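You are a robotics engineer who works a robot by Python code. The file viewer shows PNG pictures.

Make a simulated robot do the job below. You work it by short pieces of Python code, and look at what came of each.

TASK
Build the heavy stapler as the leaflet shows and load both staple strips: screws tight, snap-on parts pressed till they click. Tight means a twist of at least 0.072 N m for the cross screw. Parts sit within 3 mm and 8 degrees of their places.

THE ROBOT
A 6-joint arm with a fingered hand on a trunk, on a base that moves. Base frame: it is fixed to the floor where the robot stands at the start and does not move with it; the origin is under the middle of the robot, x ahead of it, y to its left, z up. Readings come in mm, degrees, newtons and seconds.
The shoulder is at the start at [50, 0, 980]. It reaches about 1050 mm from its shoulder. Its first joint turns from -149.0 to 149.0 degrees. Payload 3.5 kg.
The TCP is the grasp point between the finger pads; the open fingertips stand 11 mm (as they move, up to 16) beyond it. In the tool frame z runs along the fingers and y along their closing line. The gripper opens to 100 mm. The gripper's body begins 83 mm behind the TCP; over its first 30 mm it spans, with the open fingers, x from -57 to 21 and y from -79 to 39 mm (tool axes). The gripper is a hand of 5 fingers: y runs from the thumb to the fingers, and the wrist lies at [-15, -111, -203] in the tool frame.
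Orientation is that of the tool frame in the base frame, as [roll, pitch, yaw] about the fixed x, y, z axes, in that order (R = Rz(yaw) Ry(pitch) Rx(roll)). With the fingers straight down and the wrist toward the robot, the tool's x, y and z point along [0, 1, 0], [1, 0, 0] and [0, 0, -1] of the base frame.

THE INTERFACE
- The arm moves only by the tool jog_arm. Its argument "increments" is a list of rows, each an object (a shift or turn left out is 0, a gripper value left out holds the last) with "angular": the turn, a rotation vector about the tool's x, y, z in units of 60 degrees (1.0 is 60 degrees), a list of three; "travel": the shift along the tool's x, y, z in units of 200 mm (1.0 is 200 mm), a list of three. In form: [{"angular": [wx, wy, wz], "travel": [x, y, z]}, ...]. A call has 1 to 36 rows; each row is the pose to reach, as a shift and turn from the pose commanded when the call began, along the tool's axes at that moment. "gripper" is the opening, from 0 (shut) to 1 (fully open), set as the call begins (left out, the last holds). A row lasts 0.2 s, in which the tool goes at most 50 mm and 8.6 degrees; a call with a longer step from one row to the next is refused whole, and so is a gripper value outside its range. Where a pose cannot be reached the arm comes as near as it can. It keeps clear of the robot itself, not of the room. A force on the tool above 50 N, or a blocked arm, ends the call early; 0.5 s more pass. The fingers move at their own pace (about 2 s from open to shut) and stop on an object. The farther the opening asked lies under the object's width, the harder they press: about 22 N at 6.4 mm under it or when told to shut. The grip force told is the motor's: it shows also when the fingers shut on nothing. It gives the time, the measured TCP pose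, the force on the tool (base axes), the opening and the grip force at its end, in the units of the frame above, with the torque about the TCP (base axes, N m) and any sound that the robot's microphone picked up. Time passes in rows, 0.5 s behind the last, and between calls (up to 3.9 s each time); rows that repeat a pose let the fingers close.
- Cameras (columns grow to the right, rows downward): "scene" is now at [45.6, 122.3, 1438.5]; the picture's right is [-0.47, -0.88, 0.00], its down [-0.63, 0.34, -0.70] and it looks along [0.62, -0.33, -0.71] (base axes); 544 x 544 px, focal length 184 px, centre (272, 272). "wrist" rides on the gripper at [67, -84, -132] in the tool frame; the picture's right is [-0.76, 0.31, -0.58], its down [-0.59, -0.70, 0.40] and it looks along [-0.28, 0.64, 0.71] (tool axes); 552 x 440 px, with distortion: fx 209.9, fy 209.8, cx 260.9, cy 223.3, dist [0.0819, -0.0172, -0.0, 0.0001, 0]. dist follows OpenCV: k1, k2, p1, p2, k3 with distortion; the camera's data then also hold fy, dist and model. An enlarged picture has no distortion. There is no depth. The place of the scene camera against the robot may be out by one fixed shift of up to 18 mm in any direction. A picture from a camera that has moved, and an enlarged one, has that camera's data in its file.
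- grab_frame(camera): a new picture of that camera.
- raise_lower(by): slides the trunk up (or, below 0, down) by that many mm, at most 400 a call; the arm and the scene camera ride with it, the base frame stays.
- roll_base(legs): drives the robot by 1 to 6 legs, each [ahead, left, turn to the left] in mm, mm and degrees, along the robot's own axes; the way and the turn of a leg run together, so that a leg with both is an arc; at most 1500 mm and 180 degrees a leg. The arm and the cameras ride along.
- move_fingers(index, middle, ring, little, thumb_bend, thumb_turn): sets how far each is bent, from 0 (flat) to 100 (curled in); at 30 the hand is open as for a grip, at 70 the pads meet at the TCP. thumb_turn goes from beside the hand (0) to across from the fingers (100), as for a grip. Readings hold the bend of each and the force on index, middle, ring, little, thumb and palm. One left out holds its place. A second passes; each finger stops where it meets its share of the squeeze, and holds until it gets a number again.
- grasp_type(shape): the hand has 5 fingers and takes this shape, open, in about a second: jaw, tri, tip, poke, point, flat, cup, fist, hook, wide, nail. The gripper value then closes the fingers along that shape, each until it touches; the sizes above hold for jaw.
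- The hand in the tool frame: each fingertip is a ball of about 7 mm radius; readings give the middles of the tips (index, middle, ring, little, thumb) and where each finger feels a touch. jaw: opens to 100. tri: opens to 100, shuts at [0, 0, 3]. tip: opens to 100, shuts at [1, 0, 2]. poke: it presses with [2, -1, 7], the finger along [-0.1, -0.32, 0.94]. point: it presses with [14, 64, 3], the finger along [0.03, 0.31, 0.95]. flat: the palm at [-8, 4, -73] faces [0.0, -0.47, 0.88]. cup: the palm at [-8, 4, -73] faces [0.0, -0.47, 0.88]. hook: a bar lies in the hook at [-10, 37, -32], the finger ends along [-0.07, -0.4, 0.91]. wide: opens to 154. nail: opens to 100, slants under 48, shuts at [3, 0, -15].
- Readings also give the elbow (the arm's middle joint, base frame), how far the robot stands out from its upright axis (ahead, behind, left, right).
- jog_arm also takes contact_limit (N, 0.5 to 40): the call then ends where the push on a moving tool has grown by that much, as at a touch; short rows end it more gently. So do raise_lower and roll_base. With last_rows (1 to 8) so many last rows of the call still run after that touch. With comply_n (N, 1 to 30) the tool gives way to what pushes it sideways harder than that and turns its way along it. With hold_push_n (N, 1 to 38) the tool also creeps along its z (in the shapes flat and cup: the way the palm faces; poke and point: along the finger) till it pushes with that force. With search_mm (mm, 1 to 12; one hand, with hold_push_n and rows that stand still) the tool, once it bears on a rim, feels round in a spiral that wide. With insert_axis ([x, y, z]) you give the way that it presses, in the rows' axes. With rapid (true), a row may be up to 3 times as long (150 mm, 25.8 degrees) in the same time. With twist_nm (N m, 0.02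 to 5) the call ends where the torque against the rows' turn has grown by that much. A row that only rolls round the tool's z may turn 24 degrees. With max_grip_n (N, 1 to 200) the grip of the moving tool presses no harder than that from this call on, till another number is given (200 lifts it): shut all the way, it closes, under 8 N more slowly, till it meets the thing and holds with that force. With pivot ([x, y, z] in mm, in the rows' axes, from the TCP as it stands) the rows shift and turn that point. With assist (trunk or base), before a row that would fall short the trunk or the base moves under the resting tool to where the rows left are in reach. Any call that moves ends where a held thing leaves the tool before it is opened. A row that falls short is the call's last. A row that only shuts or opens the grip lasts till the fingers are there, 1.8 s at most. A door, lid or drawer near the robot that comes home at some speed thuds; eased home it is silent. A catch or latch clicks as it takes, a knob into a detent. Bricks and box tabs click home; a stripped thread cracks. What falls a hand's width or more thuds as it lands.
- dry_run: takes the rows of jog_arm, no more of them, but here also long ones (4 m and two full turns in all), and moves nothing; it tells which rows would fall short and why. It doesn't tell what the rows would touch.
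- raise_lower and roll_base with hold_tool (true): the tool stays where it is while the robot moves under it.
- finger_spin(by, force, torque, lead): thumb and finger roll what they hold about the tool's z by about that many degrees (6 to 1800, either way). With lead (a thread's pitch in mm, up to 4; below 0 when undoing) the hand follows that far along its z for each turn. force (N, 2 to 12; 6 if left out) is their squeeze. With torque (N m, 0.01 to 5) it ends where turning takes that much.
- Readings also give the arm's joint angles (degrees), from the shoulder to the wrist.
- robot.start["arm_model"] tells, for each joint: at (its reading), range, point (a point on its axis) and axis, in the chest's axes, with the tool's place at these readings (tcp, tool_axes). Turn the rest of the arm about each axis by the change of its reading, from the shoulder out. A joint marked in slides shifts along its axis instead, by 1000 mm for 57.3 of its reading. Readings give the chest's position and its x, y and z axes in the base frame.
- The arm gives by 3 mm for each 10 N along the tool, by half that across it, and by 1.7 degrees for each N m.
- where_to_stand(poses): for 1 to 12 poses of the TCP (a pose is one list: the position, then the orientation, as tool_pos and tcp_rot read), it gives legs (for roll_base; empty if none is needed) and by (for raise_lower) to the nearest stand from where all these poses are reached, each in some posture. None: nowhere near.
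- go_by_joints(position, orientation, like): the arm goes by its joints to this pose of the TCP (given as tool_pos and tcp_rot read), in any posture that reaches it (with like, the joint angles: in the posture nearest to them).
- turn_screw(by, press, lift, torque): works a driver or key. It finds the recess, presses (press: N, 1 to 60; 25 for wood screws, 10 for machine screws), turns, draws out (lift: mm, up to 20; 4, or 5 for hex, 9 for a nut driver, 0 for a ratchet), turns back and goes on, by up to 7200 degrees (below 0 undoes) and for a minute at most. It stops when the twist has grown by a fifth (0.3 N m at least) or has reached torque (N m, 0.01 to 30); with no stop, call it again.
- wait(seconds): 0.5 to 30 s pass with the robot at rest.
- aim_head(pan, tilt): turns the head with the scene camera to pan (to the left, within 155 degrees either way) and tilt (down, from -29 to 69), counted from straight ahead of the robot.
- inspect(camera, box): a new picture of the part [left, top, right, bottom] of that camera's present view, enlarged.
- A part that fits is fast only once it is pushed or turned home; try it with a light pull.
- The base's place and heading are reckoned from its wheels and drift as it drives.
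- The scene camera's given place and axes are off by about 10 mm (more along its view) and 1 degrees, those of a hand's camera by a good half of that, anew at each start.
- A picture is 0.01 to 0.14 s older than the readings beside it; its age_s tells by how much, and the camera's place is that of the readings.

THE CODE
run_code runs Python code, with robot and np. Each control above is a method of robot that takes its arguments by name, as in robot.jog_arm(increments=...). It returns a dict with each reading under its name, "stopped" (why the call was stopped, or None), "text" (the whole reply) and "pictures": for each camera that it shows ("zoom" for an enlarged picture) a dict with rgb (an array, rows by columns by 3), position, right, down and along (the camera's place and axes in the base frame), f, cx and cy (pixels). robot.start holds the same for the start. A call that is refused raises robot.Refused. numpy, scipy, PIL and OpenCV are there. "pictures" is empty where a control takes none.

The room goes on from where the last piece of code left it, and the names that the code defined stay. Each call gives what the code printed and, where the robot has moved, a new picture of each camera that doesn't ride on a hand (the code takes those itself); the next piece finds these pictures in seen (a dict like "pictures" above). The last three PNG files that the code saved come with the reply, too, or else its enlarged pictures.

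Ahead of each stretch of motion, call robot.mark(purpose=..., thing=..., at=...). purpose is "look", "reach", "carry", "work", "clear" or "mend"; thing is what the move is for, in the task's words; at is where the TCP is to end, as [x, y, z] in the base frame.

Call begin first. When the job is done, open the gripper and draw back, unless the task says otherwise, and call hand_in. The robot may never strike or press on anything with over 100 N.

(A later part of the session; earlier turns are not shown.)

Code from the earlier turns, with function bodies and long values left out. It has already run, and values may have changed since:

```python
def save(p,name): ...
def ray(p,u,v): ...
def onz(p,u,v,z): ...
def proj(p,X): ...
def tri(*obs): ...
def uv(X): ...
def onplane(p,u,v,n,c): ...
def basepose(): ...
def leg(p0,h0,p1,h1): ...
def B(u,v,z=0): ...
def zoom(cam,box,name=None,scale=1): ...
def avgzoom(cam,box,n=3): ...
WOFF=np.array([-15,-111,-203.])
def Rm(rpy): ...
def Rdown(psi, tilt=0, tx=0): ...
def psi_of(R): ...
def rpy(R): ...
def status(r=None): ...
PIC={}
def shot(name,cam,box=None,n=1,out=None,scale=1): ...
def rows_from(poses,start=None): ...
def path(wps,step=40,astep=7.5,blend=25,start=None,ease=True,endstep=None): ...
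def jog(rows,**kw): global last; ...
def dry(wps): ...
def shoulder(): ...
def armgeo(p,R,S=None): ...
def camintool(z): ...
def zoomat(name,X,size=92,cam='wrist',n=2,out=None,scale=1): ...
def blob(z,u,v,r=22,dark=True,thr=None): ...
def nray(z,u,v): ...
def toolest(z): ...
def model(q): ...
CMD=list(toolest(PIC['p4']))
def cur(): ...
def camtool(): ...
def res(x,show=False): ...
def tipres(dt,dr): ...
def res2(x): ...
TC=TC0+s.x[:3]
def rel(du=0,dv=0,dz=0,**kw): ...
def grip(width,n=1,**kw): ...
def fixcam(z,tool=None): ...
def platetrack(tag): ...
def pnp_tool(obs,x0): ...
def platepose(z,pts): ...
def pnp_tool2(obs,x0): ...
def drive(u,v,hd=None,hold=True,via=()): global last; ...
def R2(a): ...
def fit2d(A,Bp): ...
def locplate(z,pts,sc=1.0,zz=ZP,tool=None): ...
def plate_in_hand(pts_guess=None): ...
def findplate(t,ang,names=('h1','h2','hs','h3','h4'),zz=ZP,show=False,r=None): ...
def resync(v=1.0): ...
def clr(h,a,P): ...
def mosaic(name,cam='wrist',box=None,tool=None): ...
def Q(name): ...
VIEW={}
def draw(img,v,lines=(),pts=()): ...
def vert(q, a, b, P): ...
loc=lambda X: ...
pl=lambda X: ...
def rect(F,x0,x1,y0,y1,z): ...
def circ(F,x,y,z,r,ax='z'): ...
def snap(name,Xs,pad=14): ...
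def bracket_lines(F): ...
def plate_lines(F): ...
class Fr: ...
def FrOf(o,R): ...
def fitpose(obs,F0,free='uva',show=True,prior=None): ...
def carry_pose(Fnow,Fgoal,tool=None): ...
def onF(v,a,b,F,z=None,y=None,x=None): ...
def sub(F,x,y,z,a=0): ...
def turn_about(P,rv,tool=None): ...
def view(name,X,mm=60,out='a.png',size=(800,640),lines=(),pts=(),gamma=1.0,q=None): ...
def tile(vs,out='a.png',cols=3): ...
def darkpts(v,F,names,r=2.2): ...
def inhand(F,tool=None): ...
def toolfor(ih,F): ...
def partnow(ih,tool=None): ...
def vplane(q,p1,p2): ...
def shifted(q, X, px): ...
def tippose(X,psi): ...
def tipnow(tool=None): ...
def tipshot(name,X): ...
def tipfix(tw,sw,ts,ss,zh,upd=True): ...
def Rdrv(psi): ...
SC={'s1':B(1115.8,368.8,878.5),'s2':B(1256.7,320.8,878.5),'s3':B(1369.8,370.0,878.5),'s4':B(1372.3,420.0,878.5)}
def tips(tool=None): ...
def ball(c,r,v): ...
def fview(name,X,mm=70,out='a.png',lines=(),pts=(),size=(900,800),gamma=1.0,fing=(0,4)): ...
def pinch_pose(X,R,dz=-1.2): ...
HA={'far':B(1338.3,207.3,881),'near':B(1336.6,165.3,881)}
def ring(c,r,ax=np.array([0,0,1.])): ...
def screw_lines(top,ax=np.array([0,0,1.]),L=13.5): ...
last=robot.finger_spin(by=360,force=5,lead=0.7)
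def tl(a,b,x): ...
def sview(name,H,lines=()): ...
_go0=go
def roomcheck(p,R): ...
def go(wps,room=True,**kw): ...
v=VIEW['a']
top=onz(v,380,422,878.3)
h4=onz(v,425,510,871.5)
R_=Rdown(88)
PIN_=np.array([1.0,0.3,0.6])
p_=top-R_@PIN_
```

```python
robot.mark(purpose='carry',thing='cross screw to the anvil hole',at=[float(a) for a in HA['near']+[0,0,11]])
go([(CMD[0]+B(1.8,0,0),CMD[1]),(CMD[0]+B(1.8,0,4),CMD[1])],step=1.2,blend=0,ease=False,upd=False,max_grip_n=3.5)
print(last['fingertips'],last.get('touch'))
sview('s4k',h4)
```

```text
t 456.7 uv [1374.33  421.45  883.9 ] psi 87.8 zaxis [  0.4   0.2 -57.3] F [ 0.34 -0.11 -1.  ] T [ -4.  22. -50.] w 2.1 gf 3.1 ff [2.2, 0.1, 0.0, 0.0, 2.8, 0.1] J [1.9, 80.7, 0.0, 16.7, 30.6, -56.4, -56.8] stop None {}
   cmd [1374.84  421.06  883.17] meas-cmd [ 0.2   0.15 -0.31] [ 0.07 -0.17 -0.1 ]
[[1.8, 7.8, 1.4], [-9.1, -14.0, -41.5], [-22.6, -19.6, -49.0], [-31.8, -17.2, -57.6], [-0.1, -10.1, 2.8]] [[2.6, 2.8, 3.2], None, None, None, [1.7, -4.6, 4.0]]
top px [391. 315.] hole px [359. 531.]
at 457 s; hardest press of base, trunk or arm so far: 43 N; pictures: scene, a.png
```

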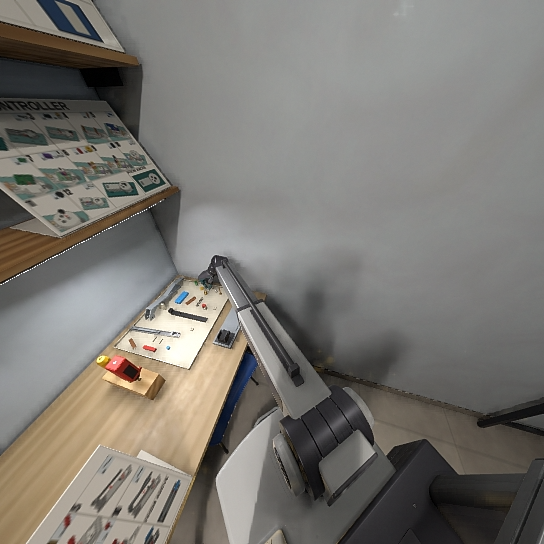

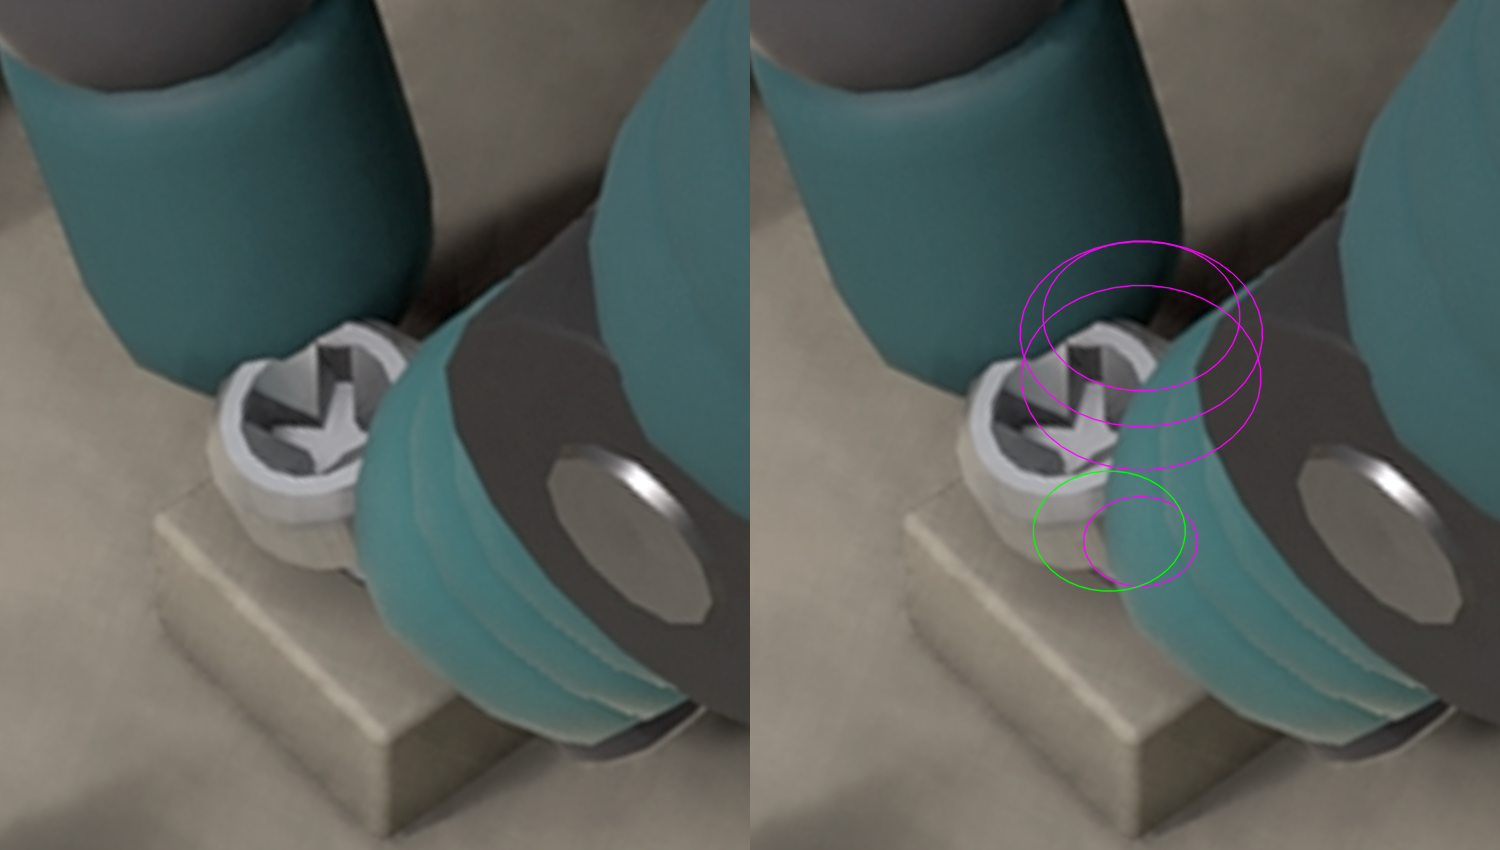

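```python
robot.mark(purpose='mend',thing='cross screw leaning in its holder',at=[float(a) for a in SC['s4']])
grip(15,n=2)
R_=Rdown(88,tilt=-12); print(uv(R_[:,2]))
go([(B(1370.0,421,887),R_)],step=6)
snap('s4l',[SC['s4'],tips()[0],tips()[4]],pad=12)
fview('s4l',SC['s4']+[0,0,0],36,lines=[(ring(h4,2.8),(0,255,0))],gamma=0.8); print(last['fingertips'])
```

```text
[ 0.21 -0.01 -0.98]
t 459.5 uv [1367.63  422.58  886.9 ] psi 88.2 zaxis [ 12.   -0.4 -56. ] F [-0.51 -0.65  0.1 ] T [-11. -34.   0.] w 15.5 gf 0.1 ff [0.1, 0.0, 0.1, 0.1, 0.0, 0.0] J [-0.8, 80.5, 0.0, 14.8, 22.6, -47.4, -57.3] stop None {}
   cmd [1369.18  421.49  887.23] meas-cmd [-2.15  1.27  0.6 ] [-0.06 -0.13  0.2 ]
[[1.2, 14.2, 2.9], [-9.2, -11.9, -32.3], [-23.0, -16.3, -41.6], [-32.6, -16.3, -49.1], [0.1, -14.6, 2.9]]
at 460 s; hardest press of base, trunk or arm so far: 43 N; pictures: scene, a.png
```

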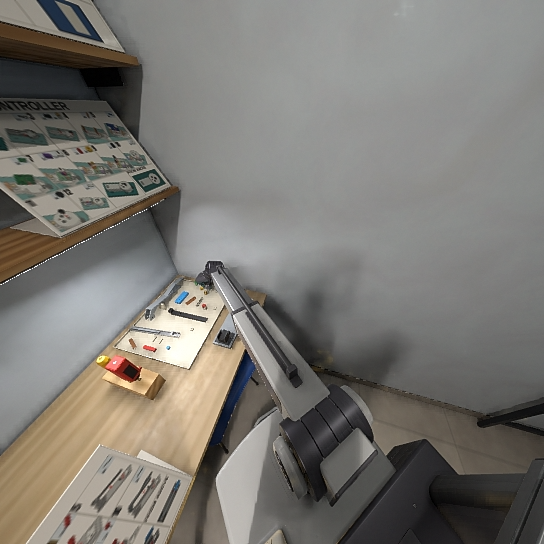

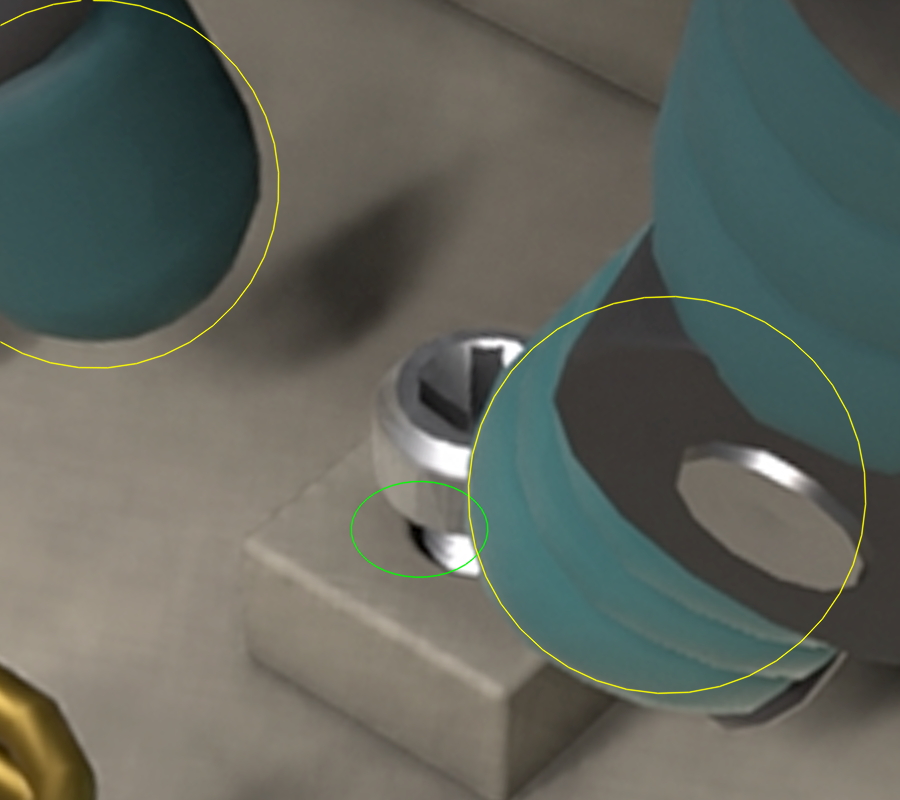

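```python
v=VIEW['a']; top=onz(v,483,390,878.5); print(uv(top),uv(onz(v,478,527,871.5)))
PC=np.array([0.9,0.0,1.8])   # middle between the ball centres when shut on a head
def pinch_pose(top,R,dz=-1.3): return top+[0,0,dz]-R@PC,R
robot.mark(purpose='reach',thing='cross screw (s4)',at=[float(a) for a in top])
go([pinch_pose(top,R_)],step=4,upd=False)
def hview(name,H=None):
    snap(name,[CMD[0]],pad=14); p,R=PIC[name]['tool']; top=p+R@PC+[0,0,1.3]; X=top+[0,0,-3] if H is None else (top+H)/2
    va=view(name,X,28,None,size=(750,850),gamma=0.8)
    vb=view(name,X,28,None,size=(750,850),gamma=0.8,lines=screw_lines(top)+([] if H is None else [(ring(H,2.9),(0,255,0))]))
    tile([va,vb],cols=2); VIEW['a']=va; print('top px',proj(va,top)[0].round(),'' if H is None else ('hole px',proj(va,H)[0].round()))
hview('s4m')
```

```text
[1374.28  419.78  878.5 ] [1373.62  419.46  871.5 ]
t 460.7 uv [1373.95  419.5   877.9 ] psi 88.2 zaxis [ 12.   -0.4 -56. ] F [-0.3  -0.11  0.1 ] T [  4. -22. -20.] w 15.5 gf 0.1 ff [0.0, 0.1, 0.0, 0.0, 0.0, 0.0] J [-0.3, 79.9, 0.0, 15.1, 23.2, -47.0, -58.2] stop None {}
   cmd [1374.78  419.76  879.15] meas-cmd [-0.15 -0.12 -0.95] [-0.04 -0.15  0.2 ]
top px [375. 365.]
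at 461 s; hardest press of base, trunk or arm so far: 43 N; pictures: scene, a.png
```

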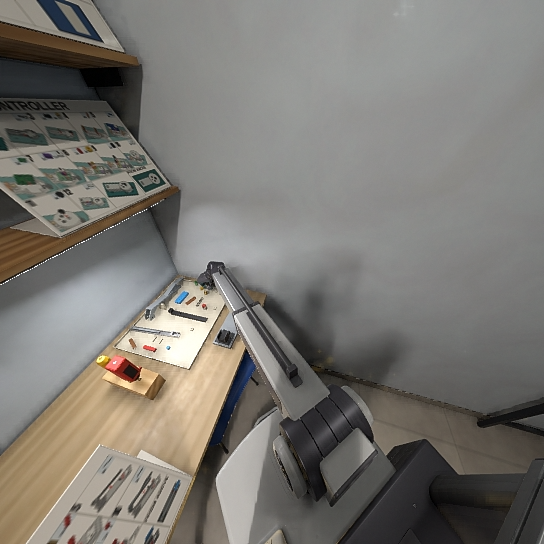

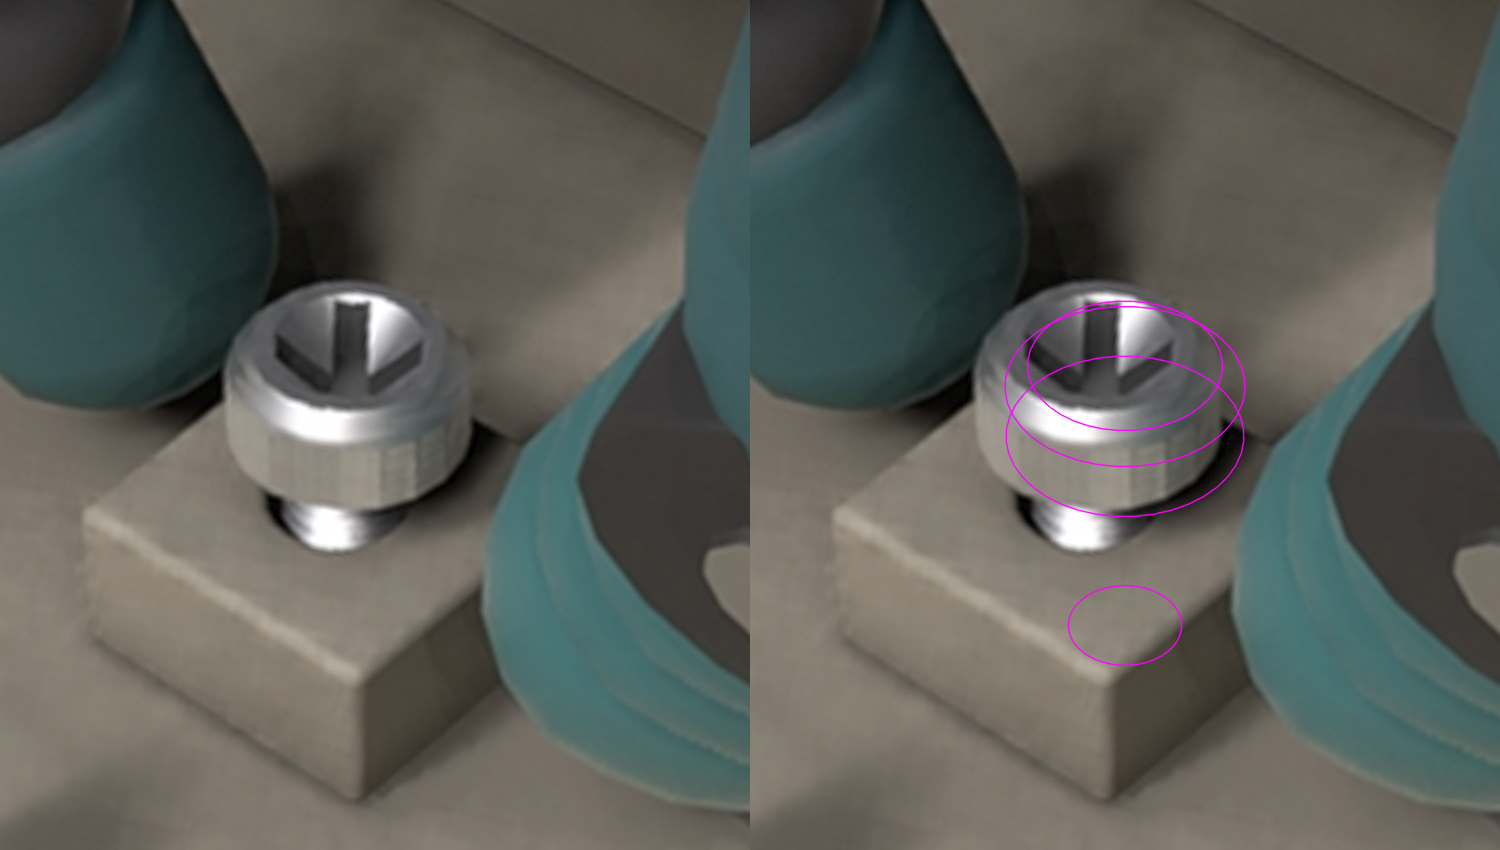

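```python
go([(CMD[0]+B(-0.7,0.3,0.3),CMD[1])],upd=False,quiet=True)
grip(0,n=6,max_grip_n=4.5); status(); print(last['fingertips'],last.get('touch'))
hview('s4n')
```

```text
t 463.2 uv [1373.09  419.47  878.6 ] psi 88.2 zaxis [ 12.   -0.4 -56. ] F [ 0.51 -0.49  1.6 ] T [-19. -40.   0.] w 16.8 gf 4.5 ff [3.2, 0.0, 0.1, 0.0, 4.8, 0.1] J [-0.4, 79.9, 0.0, 15.1, 23.1, -47.0, -58.1] stop None {}
[[1.8, 7.6, 1.7], [-7.8, -14.9, -44.1], [-23.1, -18.6, -51.2], [-31.7, -16.4, -59.1], [0.2, -10.2, 2.9]] [[1.7, 3.6, 2.2], None, None, None, [0.6, -6.2, 3.9]]
top px [375. 365.]
at 463 s; hardest press of base, trunk or arm so far: 43 N; pictures: scene, a.png
```

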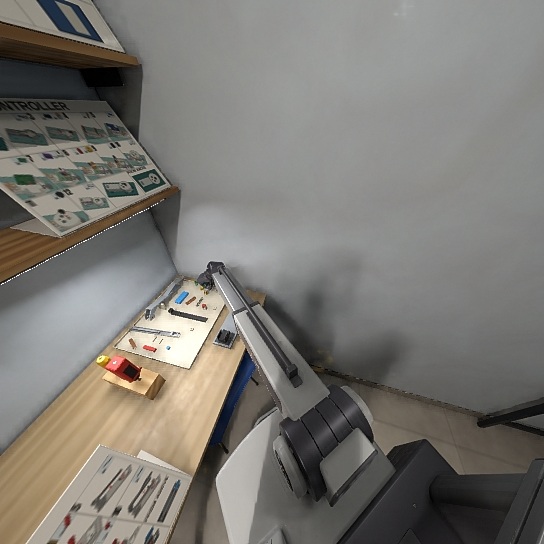

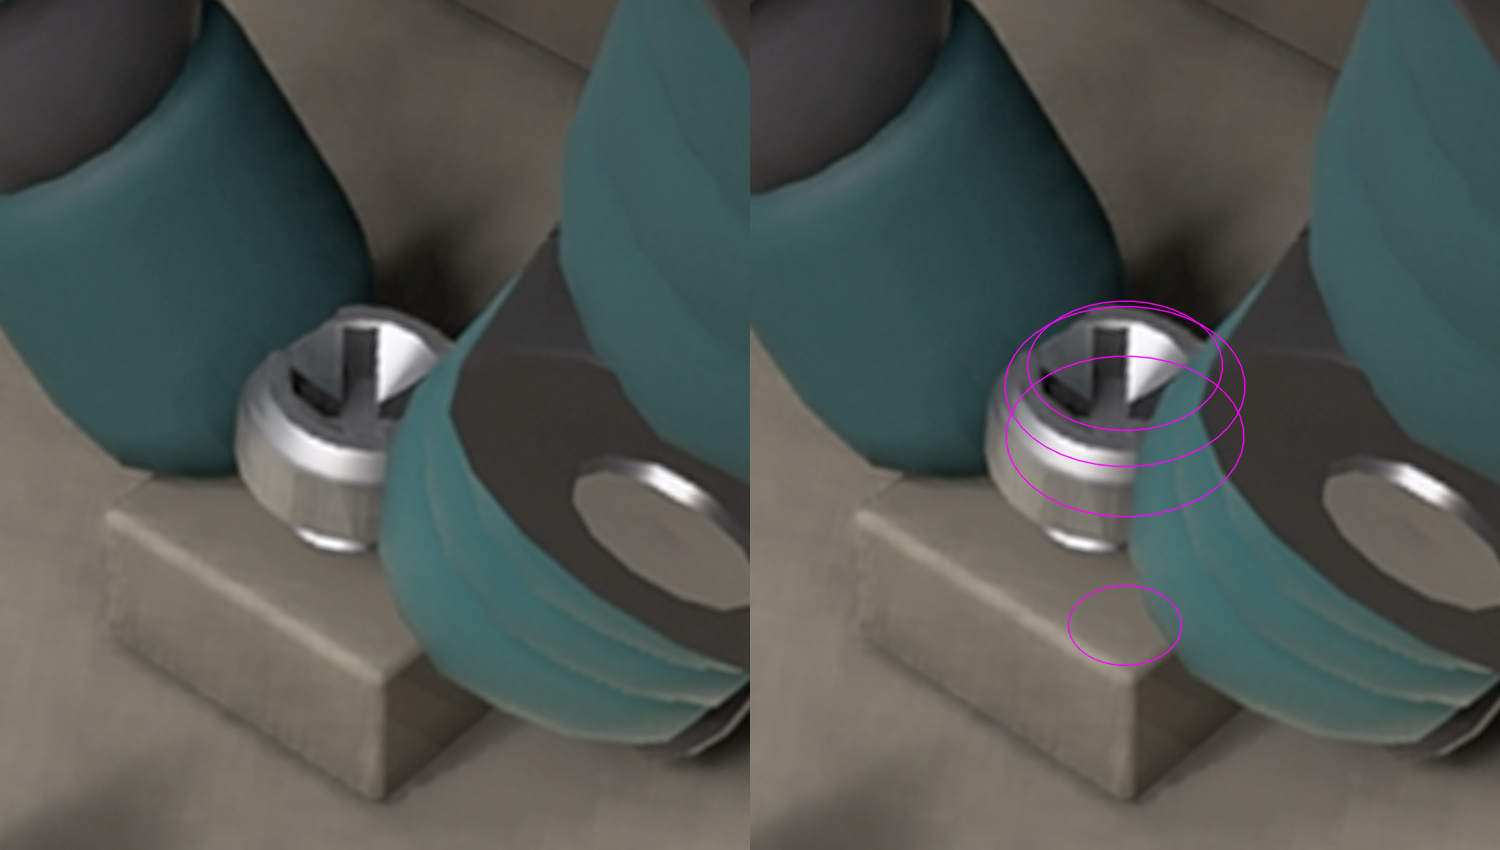

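```python
def toolview(name,mm=26,size=(500,560),X=(1,0,4),lines=(),pts=(),gamma=0.8):
    Rz=Rdown(0); q=fixcam(PIC[name],(np.zeros(3),Rz))
    return view(name,Rz@np.array(X,float),mm,None,size=size,q=q,gamma=gamma,lines=[[Rz@np.array(a,float) for a in L] for L in lines],pts=[Rz@np.array(a,float) for a in pts])
tile([toolview(n_,pts=[(1,0,1.7),(1,0,5.5)]) for n_ in ('s2b','s2c','s4c','s4j','s4k','s4n')])
```

```text
at 463 s; hardest press of base, trunk or arm so far: 43 N; pictures: a.png
```

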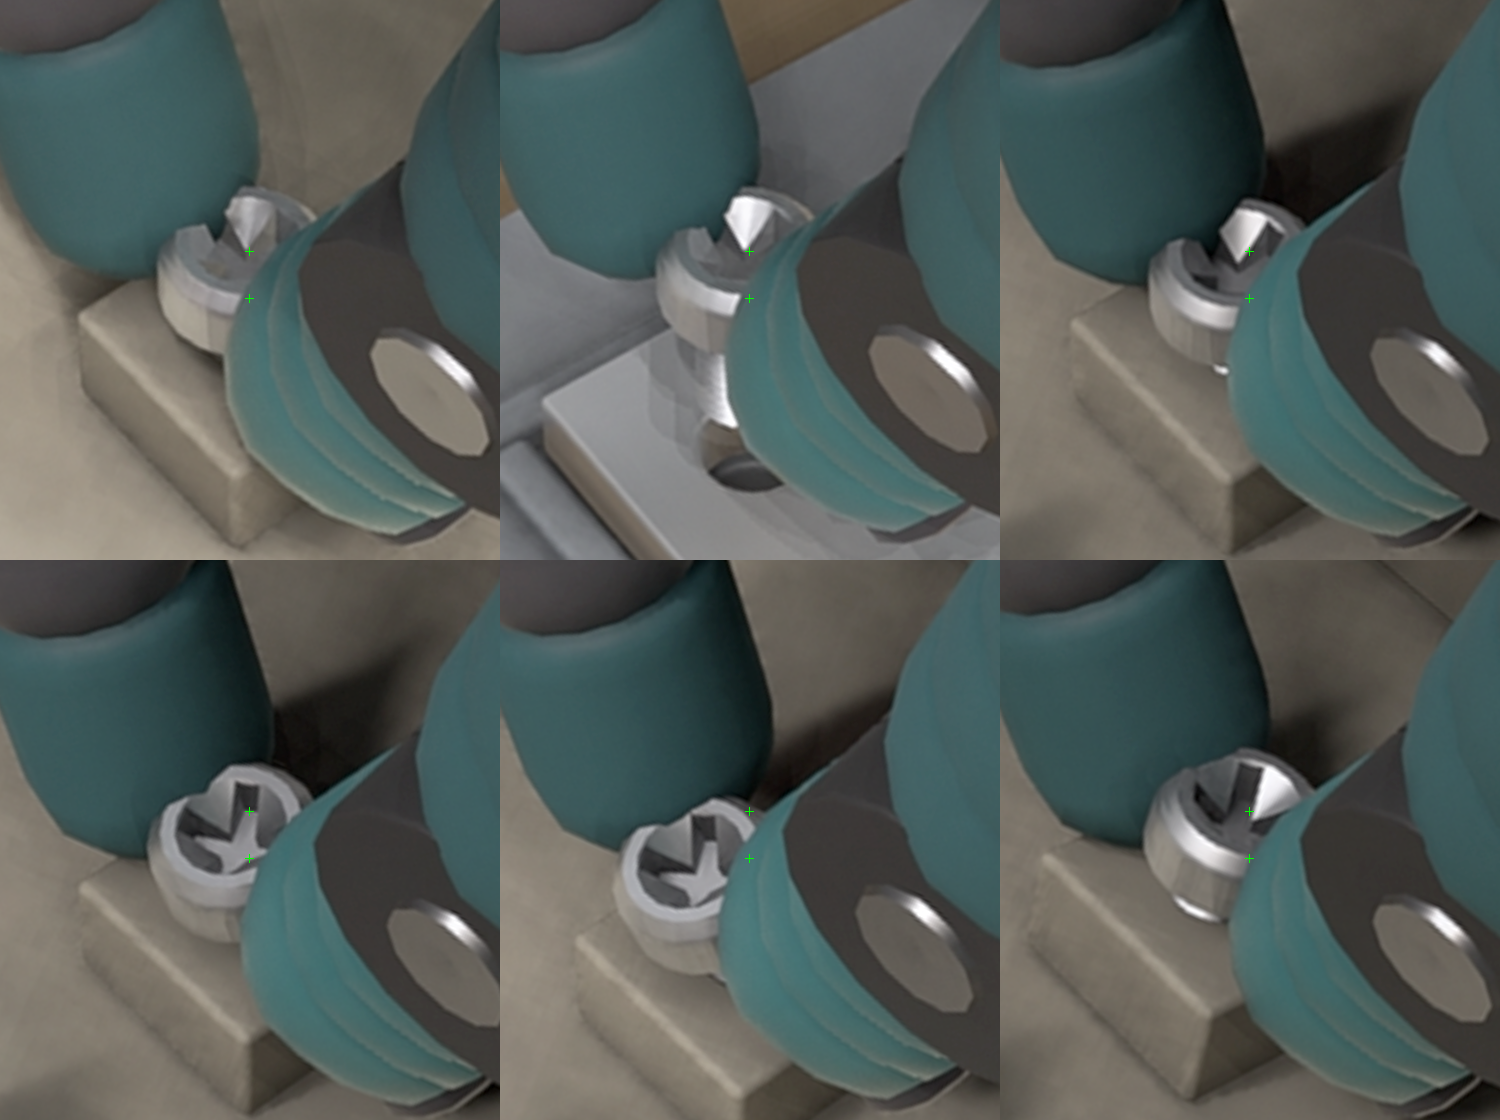

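```python
grip(13,n=1)
go([(CMD[0]+B(-1.6,-0.3,0.3),CMD[1])],upd=False,quiet=True)
grip(0,n=6,max_grip_n=4.5); status(); print(last['fingertips'],last.get('touch'))
snap('s4o',[CMD[0]],pad=14)
tile([toolview(n_,pts=[(1,0,1.7),(1,0,5.5)]) for n_ in ('s2b','s4n','s4o')])
```

```text
t 465.5 uv [1372.12  419.73  879.9 ] psi 88.1 zaxis [ 12.   -0.5 -56. ] F [ 0.78 -1.17  1.4 ] T [-16. -12.  10.] w 3.0 gf 4.6 ff [3.5, 0.0, 0.0, 0.1, 4.7, 0.0] J [-0.5, 79.9, 0.0, 15.0, 23.1, -47.0, -58.0] stop None {}
[[1.2, 8.6, 1.9], [-8.6, -15.2, -45.3], [-22.9, -18.4, -52.2], [-31.9, -17.2, -60.0], [0.4, -8.9, 2.6]] [[2.4, 5.0, 2.9], None, None, None, [0.7, -5.4, 4.9]]
at 466 s; hardest press of base, trunk or arm so far: 43 N; pictures: scene, a.png
```

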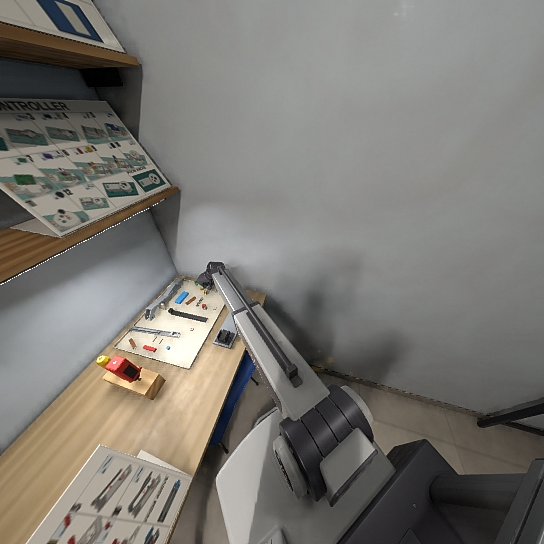

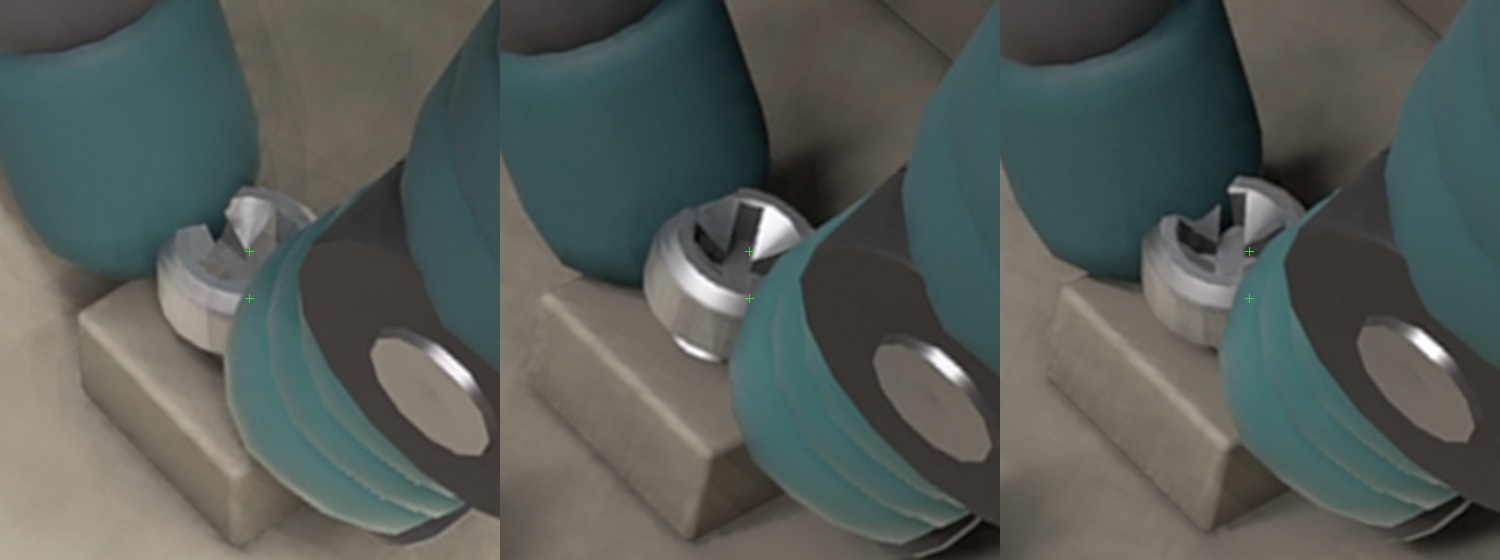

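```python
robot.mark(purpose='carry',thing='cross screw to the anvil hole',at=[float(a) for a in HA['near']+[0,0,11]])
go([(CMD[0]-CMD[1][:,2]*4.5,CMD[1])],step=1.5,ease=False,upd=False,max_grip_n=3.5,hold=2)
print(last['fingertips'],last.get('touch'))
snap('s4p',[CMD[0]],pad=14)
tile([toolview(n_,pts=[(1,0,1.7),(1,0,5.5)]) for n_ in ('s2b','s4o','s4p')])
```

```text
t 466.8 uv [1370.31  419.46  884.  ] psi 88.1 zaxis [ 12.   -0.5 -56. ] F [ 0.04 -0.22 -0.1 ] T [-12.  16.  20.] w 3.3 gf 3.9 ff [3.0, 0.0, 0.0, 0.0, 3.1, 0.0] J [-0.5, 80.3, 0.0, 14.9, 22.9, -47.3, -57.8] stop None {}
   cmd [1371.55  419.79  884.15] meas-cmd [-0.64 -0.7  -0.34] [-0.09 -0.16  0.12]
[[1.4, 8.9, 1.1], [-9.0, -15.3, -43.6], [-23.5, -19.4, -49.5], [-32.1, -18.3, -57.7], [1.5, -10.4, 3.7]] [[1.7, 4.9, 3.5], None, None, None, [2.3, -4.1, 2.7]]
at 467 s; hardest press of base, trunk or arm so far: 43 N; pictures: scene, a.png
```

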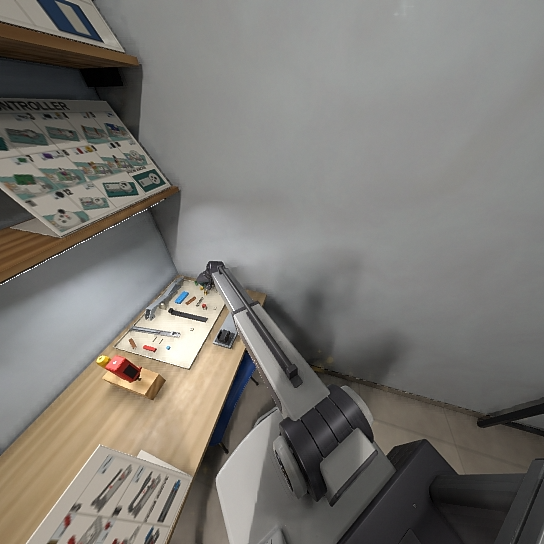

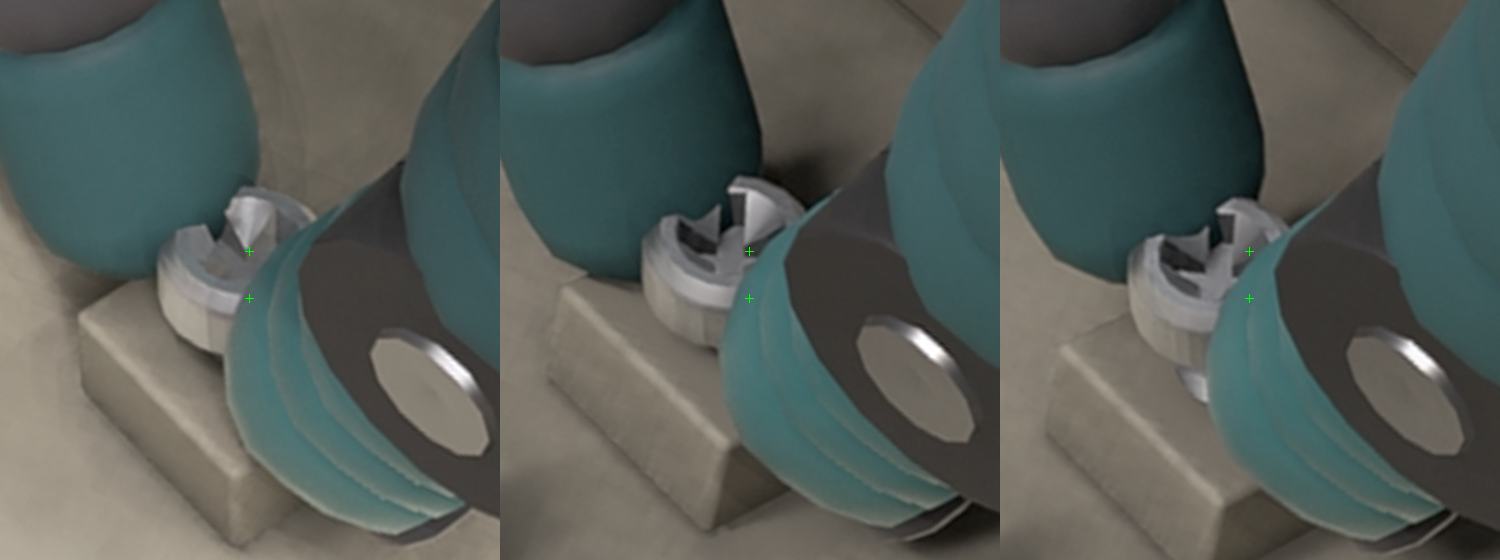

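```python
last=robot.wait(seconds=1.5); status(); print(last['fingertips'],last.get('touch'))
snap('s4q',[CMD[0]],pad=14)
tile([toolview(n_,pts=[(1,0,1.7),(1,0,5.5)]) for n_ in ('s2b','s4p','s4q')])
```

```text
t 468.3 uv [1370.37  419.38  883.9 ] psi 88.1 zaxis [ 12.   -0.5 -56. ] F [-0.35 -0.53 -0.4 ] T [ -8.  -6. -10.] w 3.3 gf 3.1 ff [3.1, 0.1, 0.1, 0.0, 3.1, 0.0] J [-0.5, 80.3, 0.0, 14.9, 22.9, -47.3, -57.8] stop None {}
[[1.4, 8.9, 1.1], [-9.0, -15.3, -43.6], [-23.5, -19.4, -49.5], [-32.1, -18.3, -57.7], [1.5, -10.4, 3.7]] [[1.6, 4.6, 2.7], None, None, None, [2.9, -4.0, 2.6]]
at 468 s; hardest press of base, trunk or arm so far: 43 N; pictures: scene, a.png
```

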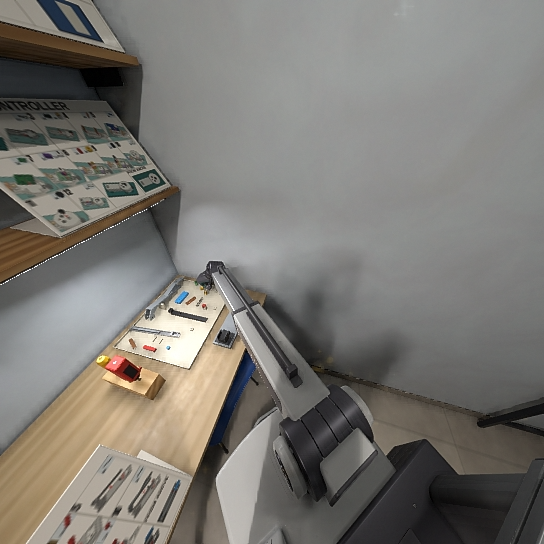

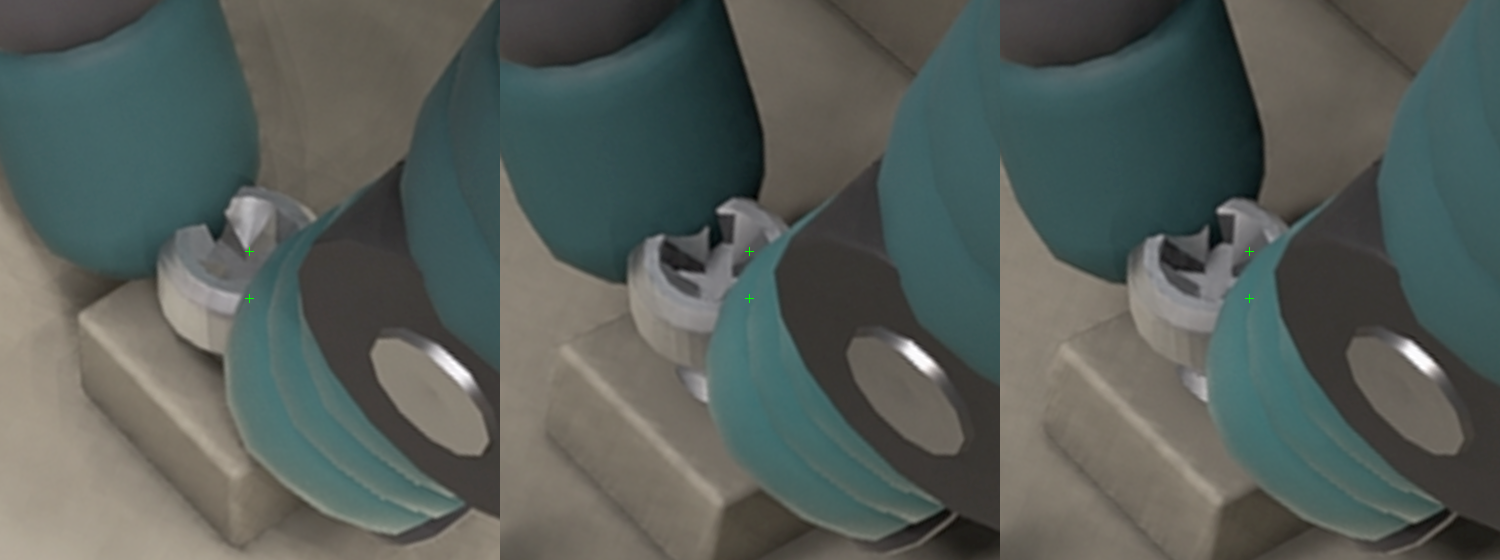

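```python
go([(CMD[0]-CMD[1][:,2]*7+CMD[1][:,0]*0.7,CMD[1])],step=2.5,ease=False,upd=False)
assert min(last['finger forces'][0],last['finger forces'][4])>2 and last['fingertips'][0][1]-last['fingertips'][4][1]>17.5
TOP=np.array([2.6,0.5,1.7]); SH=TOP+[0,0,13.5]; R_=Rdown(50)
tg=(HA['near']+B(0.5,-0.7,7)-R_@SH,R_); p_=CMD[0].copy()
go([(p_+[0,0,65],Rdown(85,tilt=-10)),(B(1345,290,955),Rdown(68,tilt=-4)),(tg[0]+[0,0,25],R_),tg],step=28,blend=20)
print(last.get('touch'))
sview('s4r',HA['near'])
```

```text
t 469.2 uv [1369.1   419.54  890.9 ] psi 88.1 zaxis [ 12.   -0.5 -56. ] F [-0.17  0.38  0.1 ] T [  4. -22.  10.] w 3.8 gf 3.0 ff [3.1, 0.0, 0.1, 0.1, 3.0, 0.0] J [-0.6, 80.7, 0.0, 14.8, 22.7, -47.7, -57.5] stop None {}
   cmd [1369.41  419.87  890.85] meas-cmd [ 0.46 -0.56 -0.24] [-0.1  -0.12  0.15]
t 472.5 uv [1337.32  162.2   903.  ] psi 50.1 zaxis [ -0.1  -0.  -57.3] F [-0.86 -1.17  1.  ] T [ 0.  0. 30.] w 4.7 gf 3.4 ff [2.6, 0.0, 0.0, 0.0, 2.6, 0.0] J [13.3, 79.0, 0.0, 3.5, 16.0, -44.8, -26.6] stop None {}
   cmd [1338.23  162.39  903.12] meas-cmd [-1.64 -0.48 -0.23] [-0.04  0.14  0.06]
[[1.5, 5.1, 3.1], None, None, None, [1.3, -3.5, 3.6]]
top px [387. 252.] hole px [364. 583.]
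at 472 s; hardest press of base, trunk or arm so far: 43 N; pictures: scene, a.png
```

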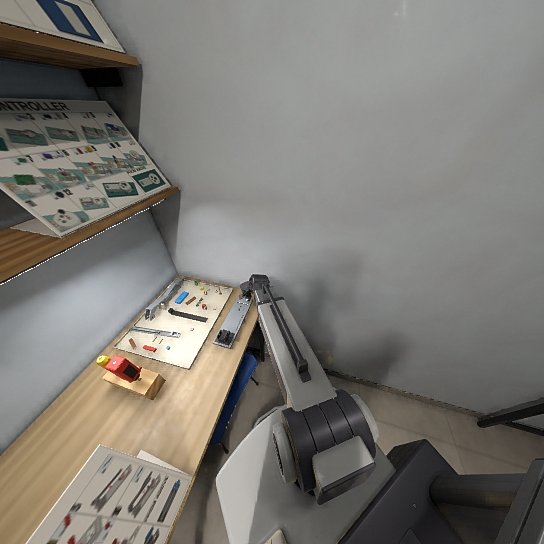

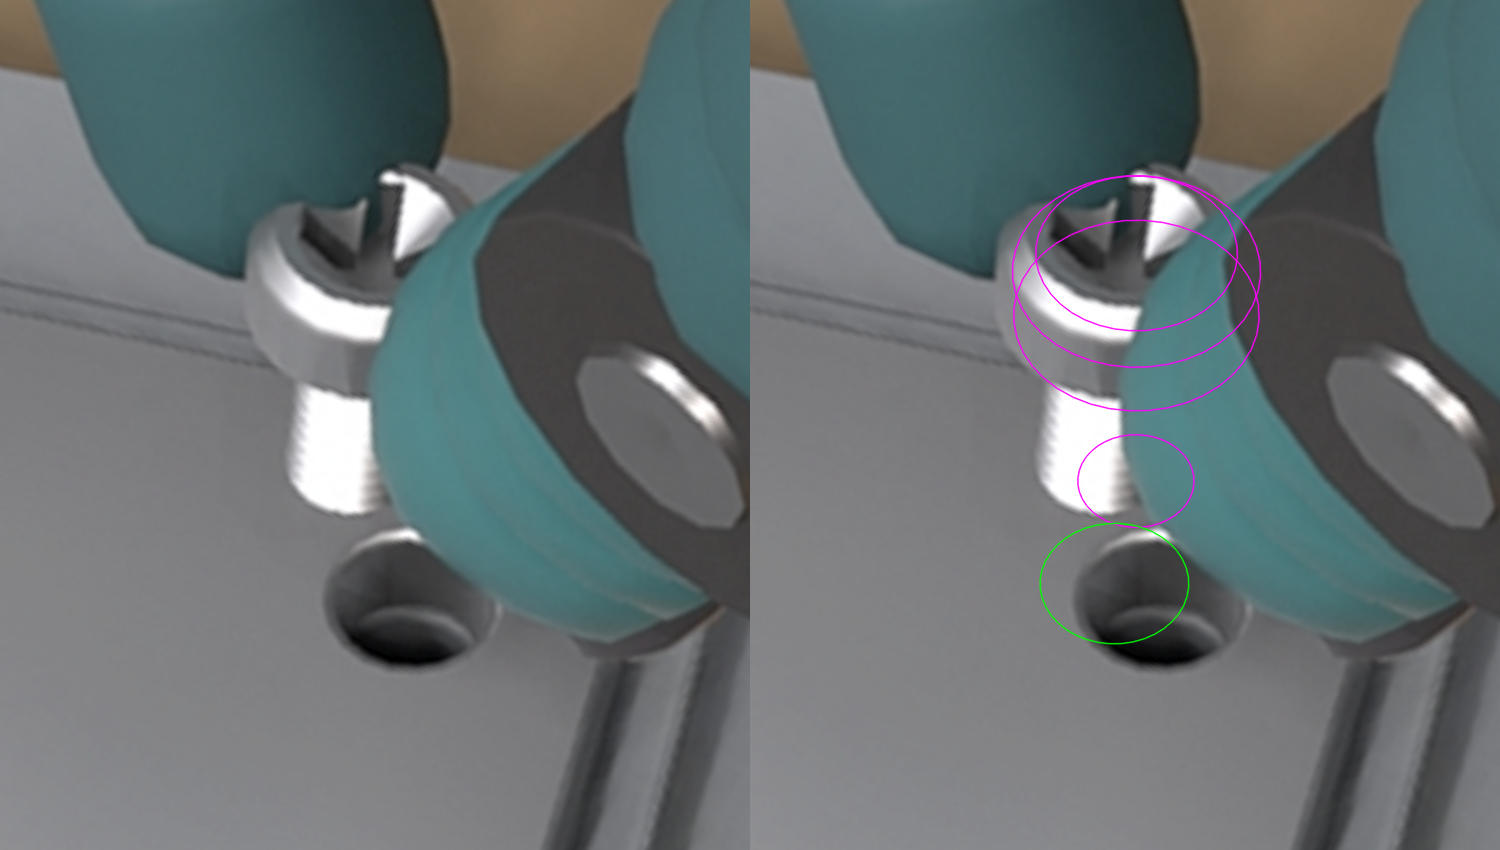

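```python
def screwfit(toppx,tippx,ytop=0.3,L=13.5):
    v=VIEW['a']; p,R=PIC[v['src']]['tool']; top=onplane(v,*toppx,R[:,1],p@R[:,1]+ytop)
    o,d=ray(v,*tippx); t0=(top-o)@d; h=np.linalg.norm(o+d*t0-top); tip=o+d*(t0+np.sqrt(max(L*L-h*h,0)))
    ax=(top-tip)/L; print('top in tool',(R.T@(top-p)).round(2),'tip in tool',(R.T@(tip-p)).round(2),'lean',uv(ax*57.3).round(1)); return top,tip,ax
top,tip_,ax=screwfit((372,235),(346,468)); hole=onz(VIEW['a'],412,599,881); print(uv(hole),uv(tip_)); HA['near']=hole
def aim(tip_,ax,hole,h,frac=1.0):
    rv=np.degrees(np.cross(ax,[0,0,1.]))*frac; p,R=turn_about(tip_,rv); return p+(hole+[0,0,h]-tip_),R
w1=aim(tip_,ax,hole,2.5); go([w1],step=4,upd=False)
TOP=PIC['s4r']['tool'][1].T@(top-PIC['s4r']['tool'][0]); sview('s4s',hole)
```

```text
top in tool [ 3.4   0.3  -0.02] tip in tool [ 4.23  0.82 13.45] lean [ 1.3 -4.  57.1]
[1336.28  163.32  881.  ] [1335.5   165.74  889.68]
t 473.5 uv [1338.74  161.02  897.  ] psi 50.0 zaxis [  1.4  -4.  -57.1] F [-0.7   0.09 -0.5 ] T [-20.  10. -20.] w 4.8 gf 3.8 ff [2.4, 0.0, 0.0, 0.1, 2.4, 0.0] J [12.0, 78.8, 0.0, 3.7, 10.1, -44.8, -23.6] stop None {}
   cmd [1338.68  160.91  897.2 ] meas-cmd [ 0.2   0.04 -0.17] [ 0.03 -0.05  0.07]
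top px [375. 286.] hole px [375. 555.]
at 473 s; hardest press of base, trunk or arm so far: 43 N; pictures: scene, a.png
```

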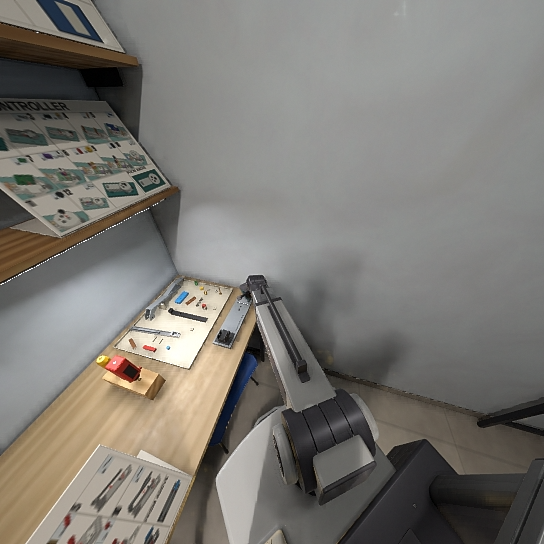

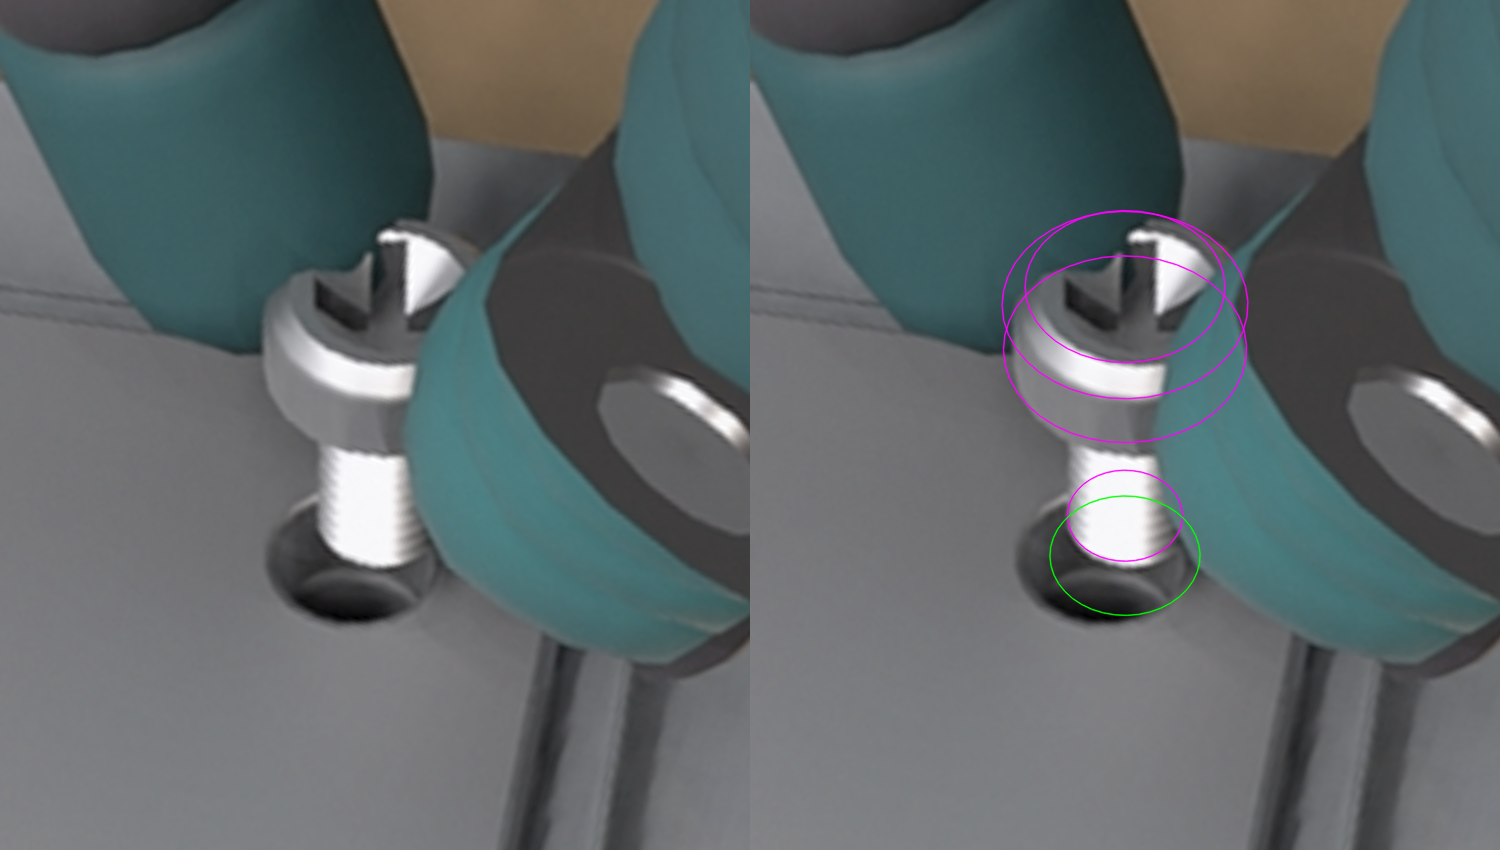

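```python
top,tip_,ax=screwfit((386,295),(380,524)); hole=onz(VIEW['a'],351,557,881); print(uv(hole),uv(tip_))
w1=aim(tip_,ax,hole,1.0,0); go([w1,(w1[0]+[0,0,-7],w1[1])],step=2,blend=0,ease=False,contact_limit=2); print(last.get('touch'))
sview('s4t',hole)
```

```text
top in tool [2.95 0.3  0.9 ] tip in tool [ 3.97  0.93 14.34] lean [ 0.3 -0.8 57.3]
[1336.05  164.23  881.  ] [1336.57  163.17  882.62]
t 475.2 uv [1337.53  162.74  892.  ] psi 50.0 zaxis [  1.4  -4.  -57.1] F [-0.49 -0.51  0.  ] T [ 8.  6. 20.] w 8.1 gf 3.6 ff [2.6, 0.0, 0.0, 0.0, 2.8, 0.0] J [11.9, 78.2, 0.0, 3.8, 10.1, -44.2, -23.5] stop stopped in row 5: the force on the tool changed by as much as was asked; the commanded pose now lies on the row's line, as far along as the tool got {}
   cmd [1337.91  161.86  891.59] meas-cmd [0. 0. 0.] [0. 0. 0.]
[[3.5, 5.6, 3.8], None, None, None, [2.1, -3.7, 2.7]]
top px [373. 340.] hole px [377. 506.]
at 475 s; hardest press of base, trunk or arm so far: 43 N; pictures: scene, a.png
```

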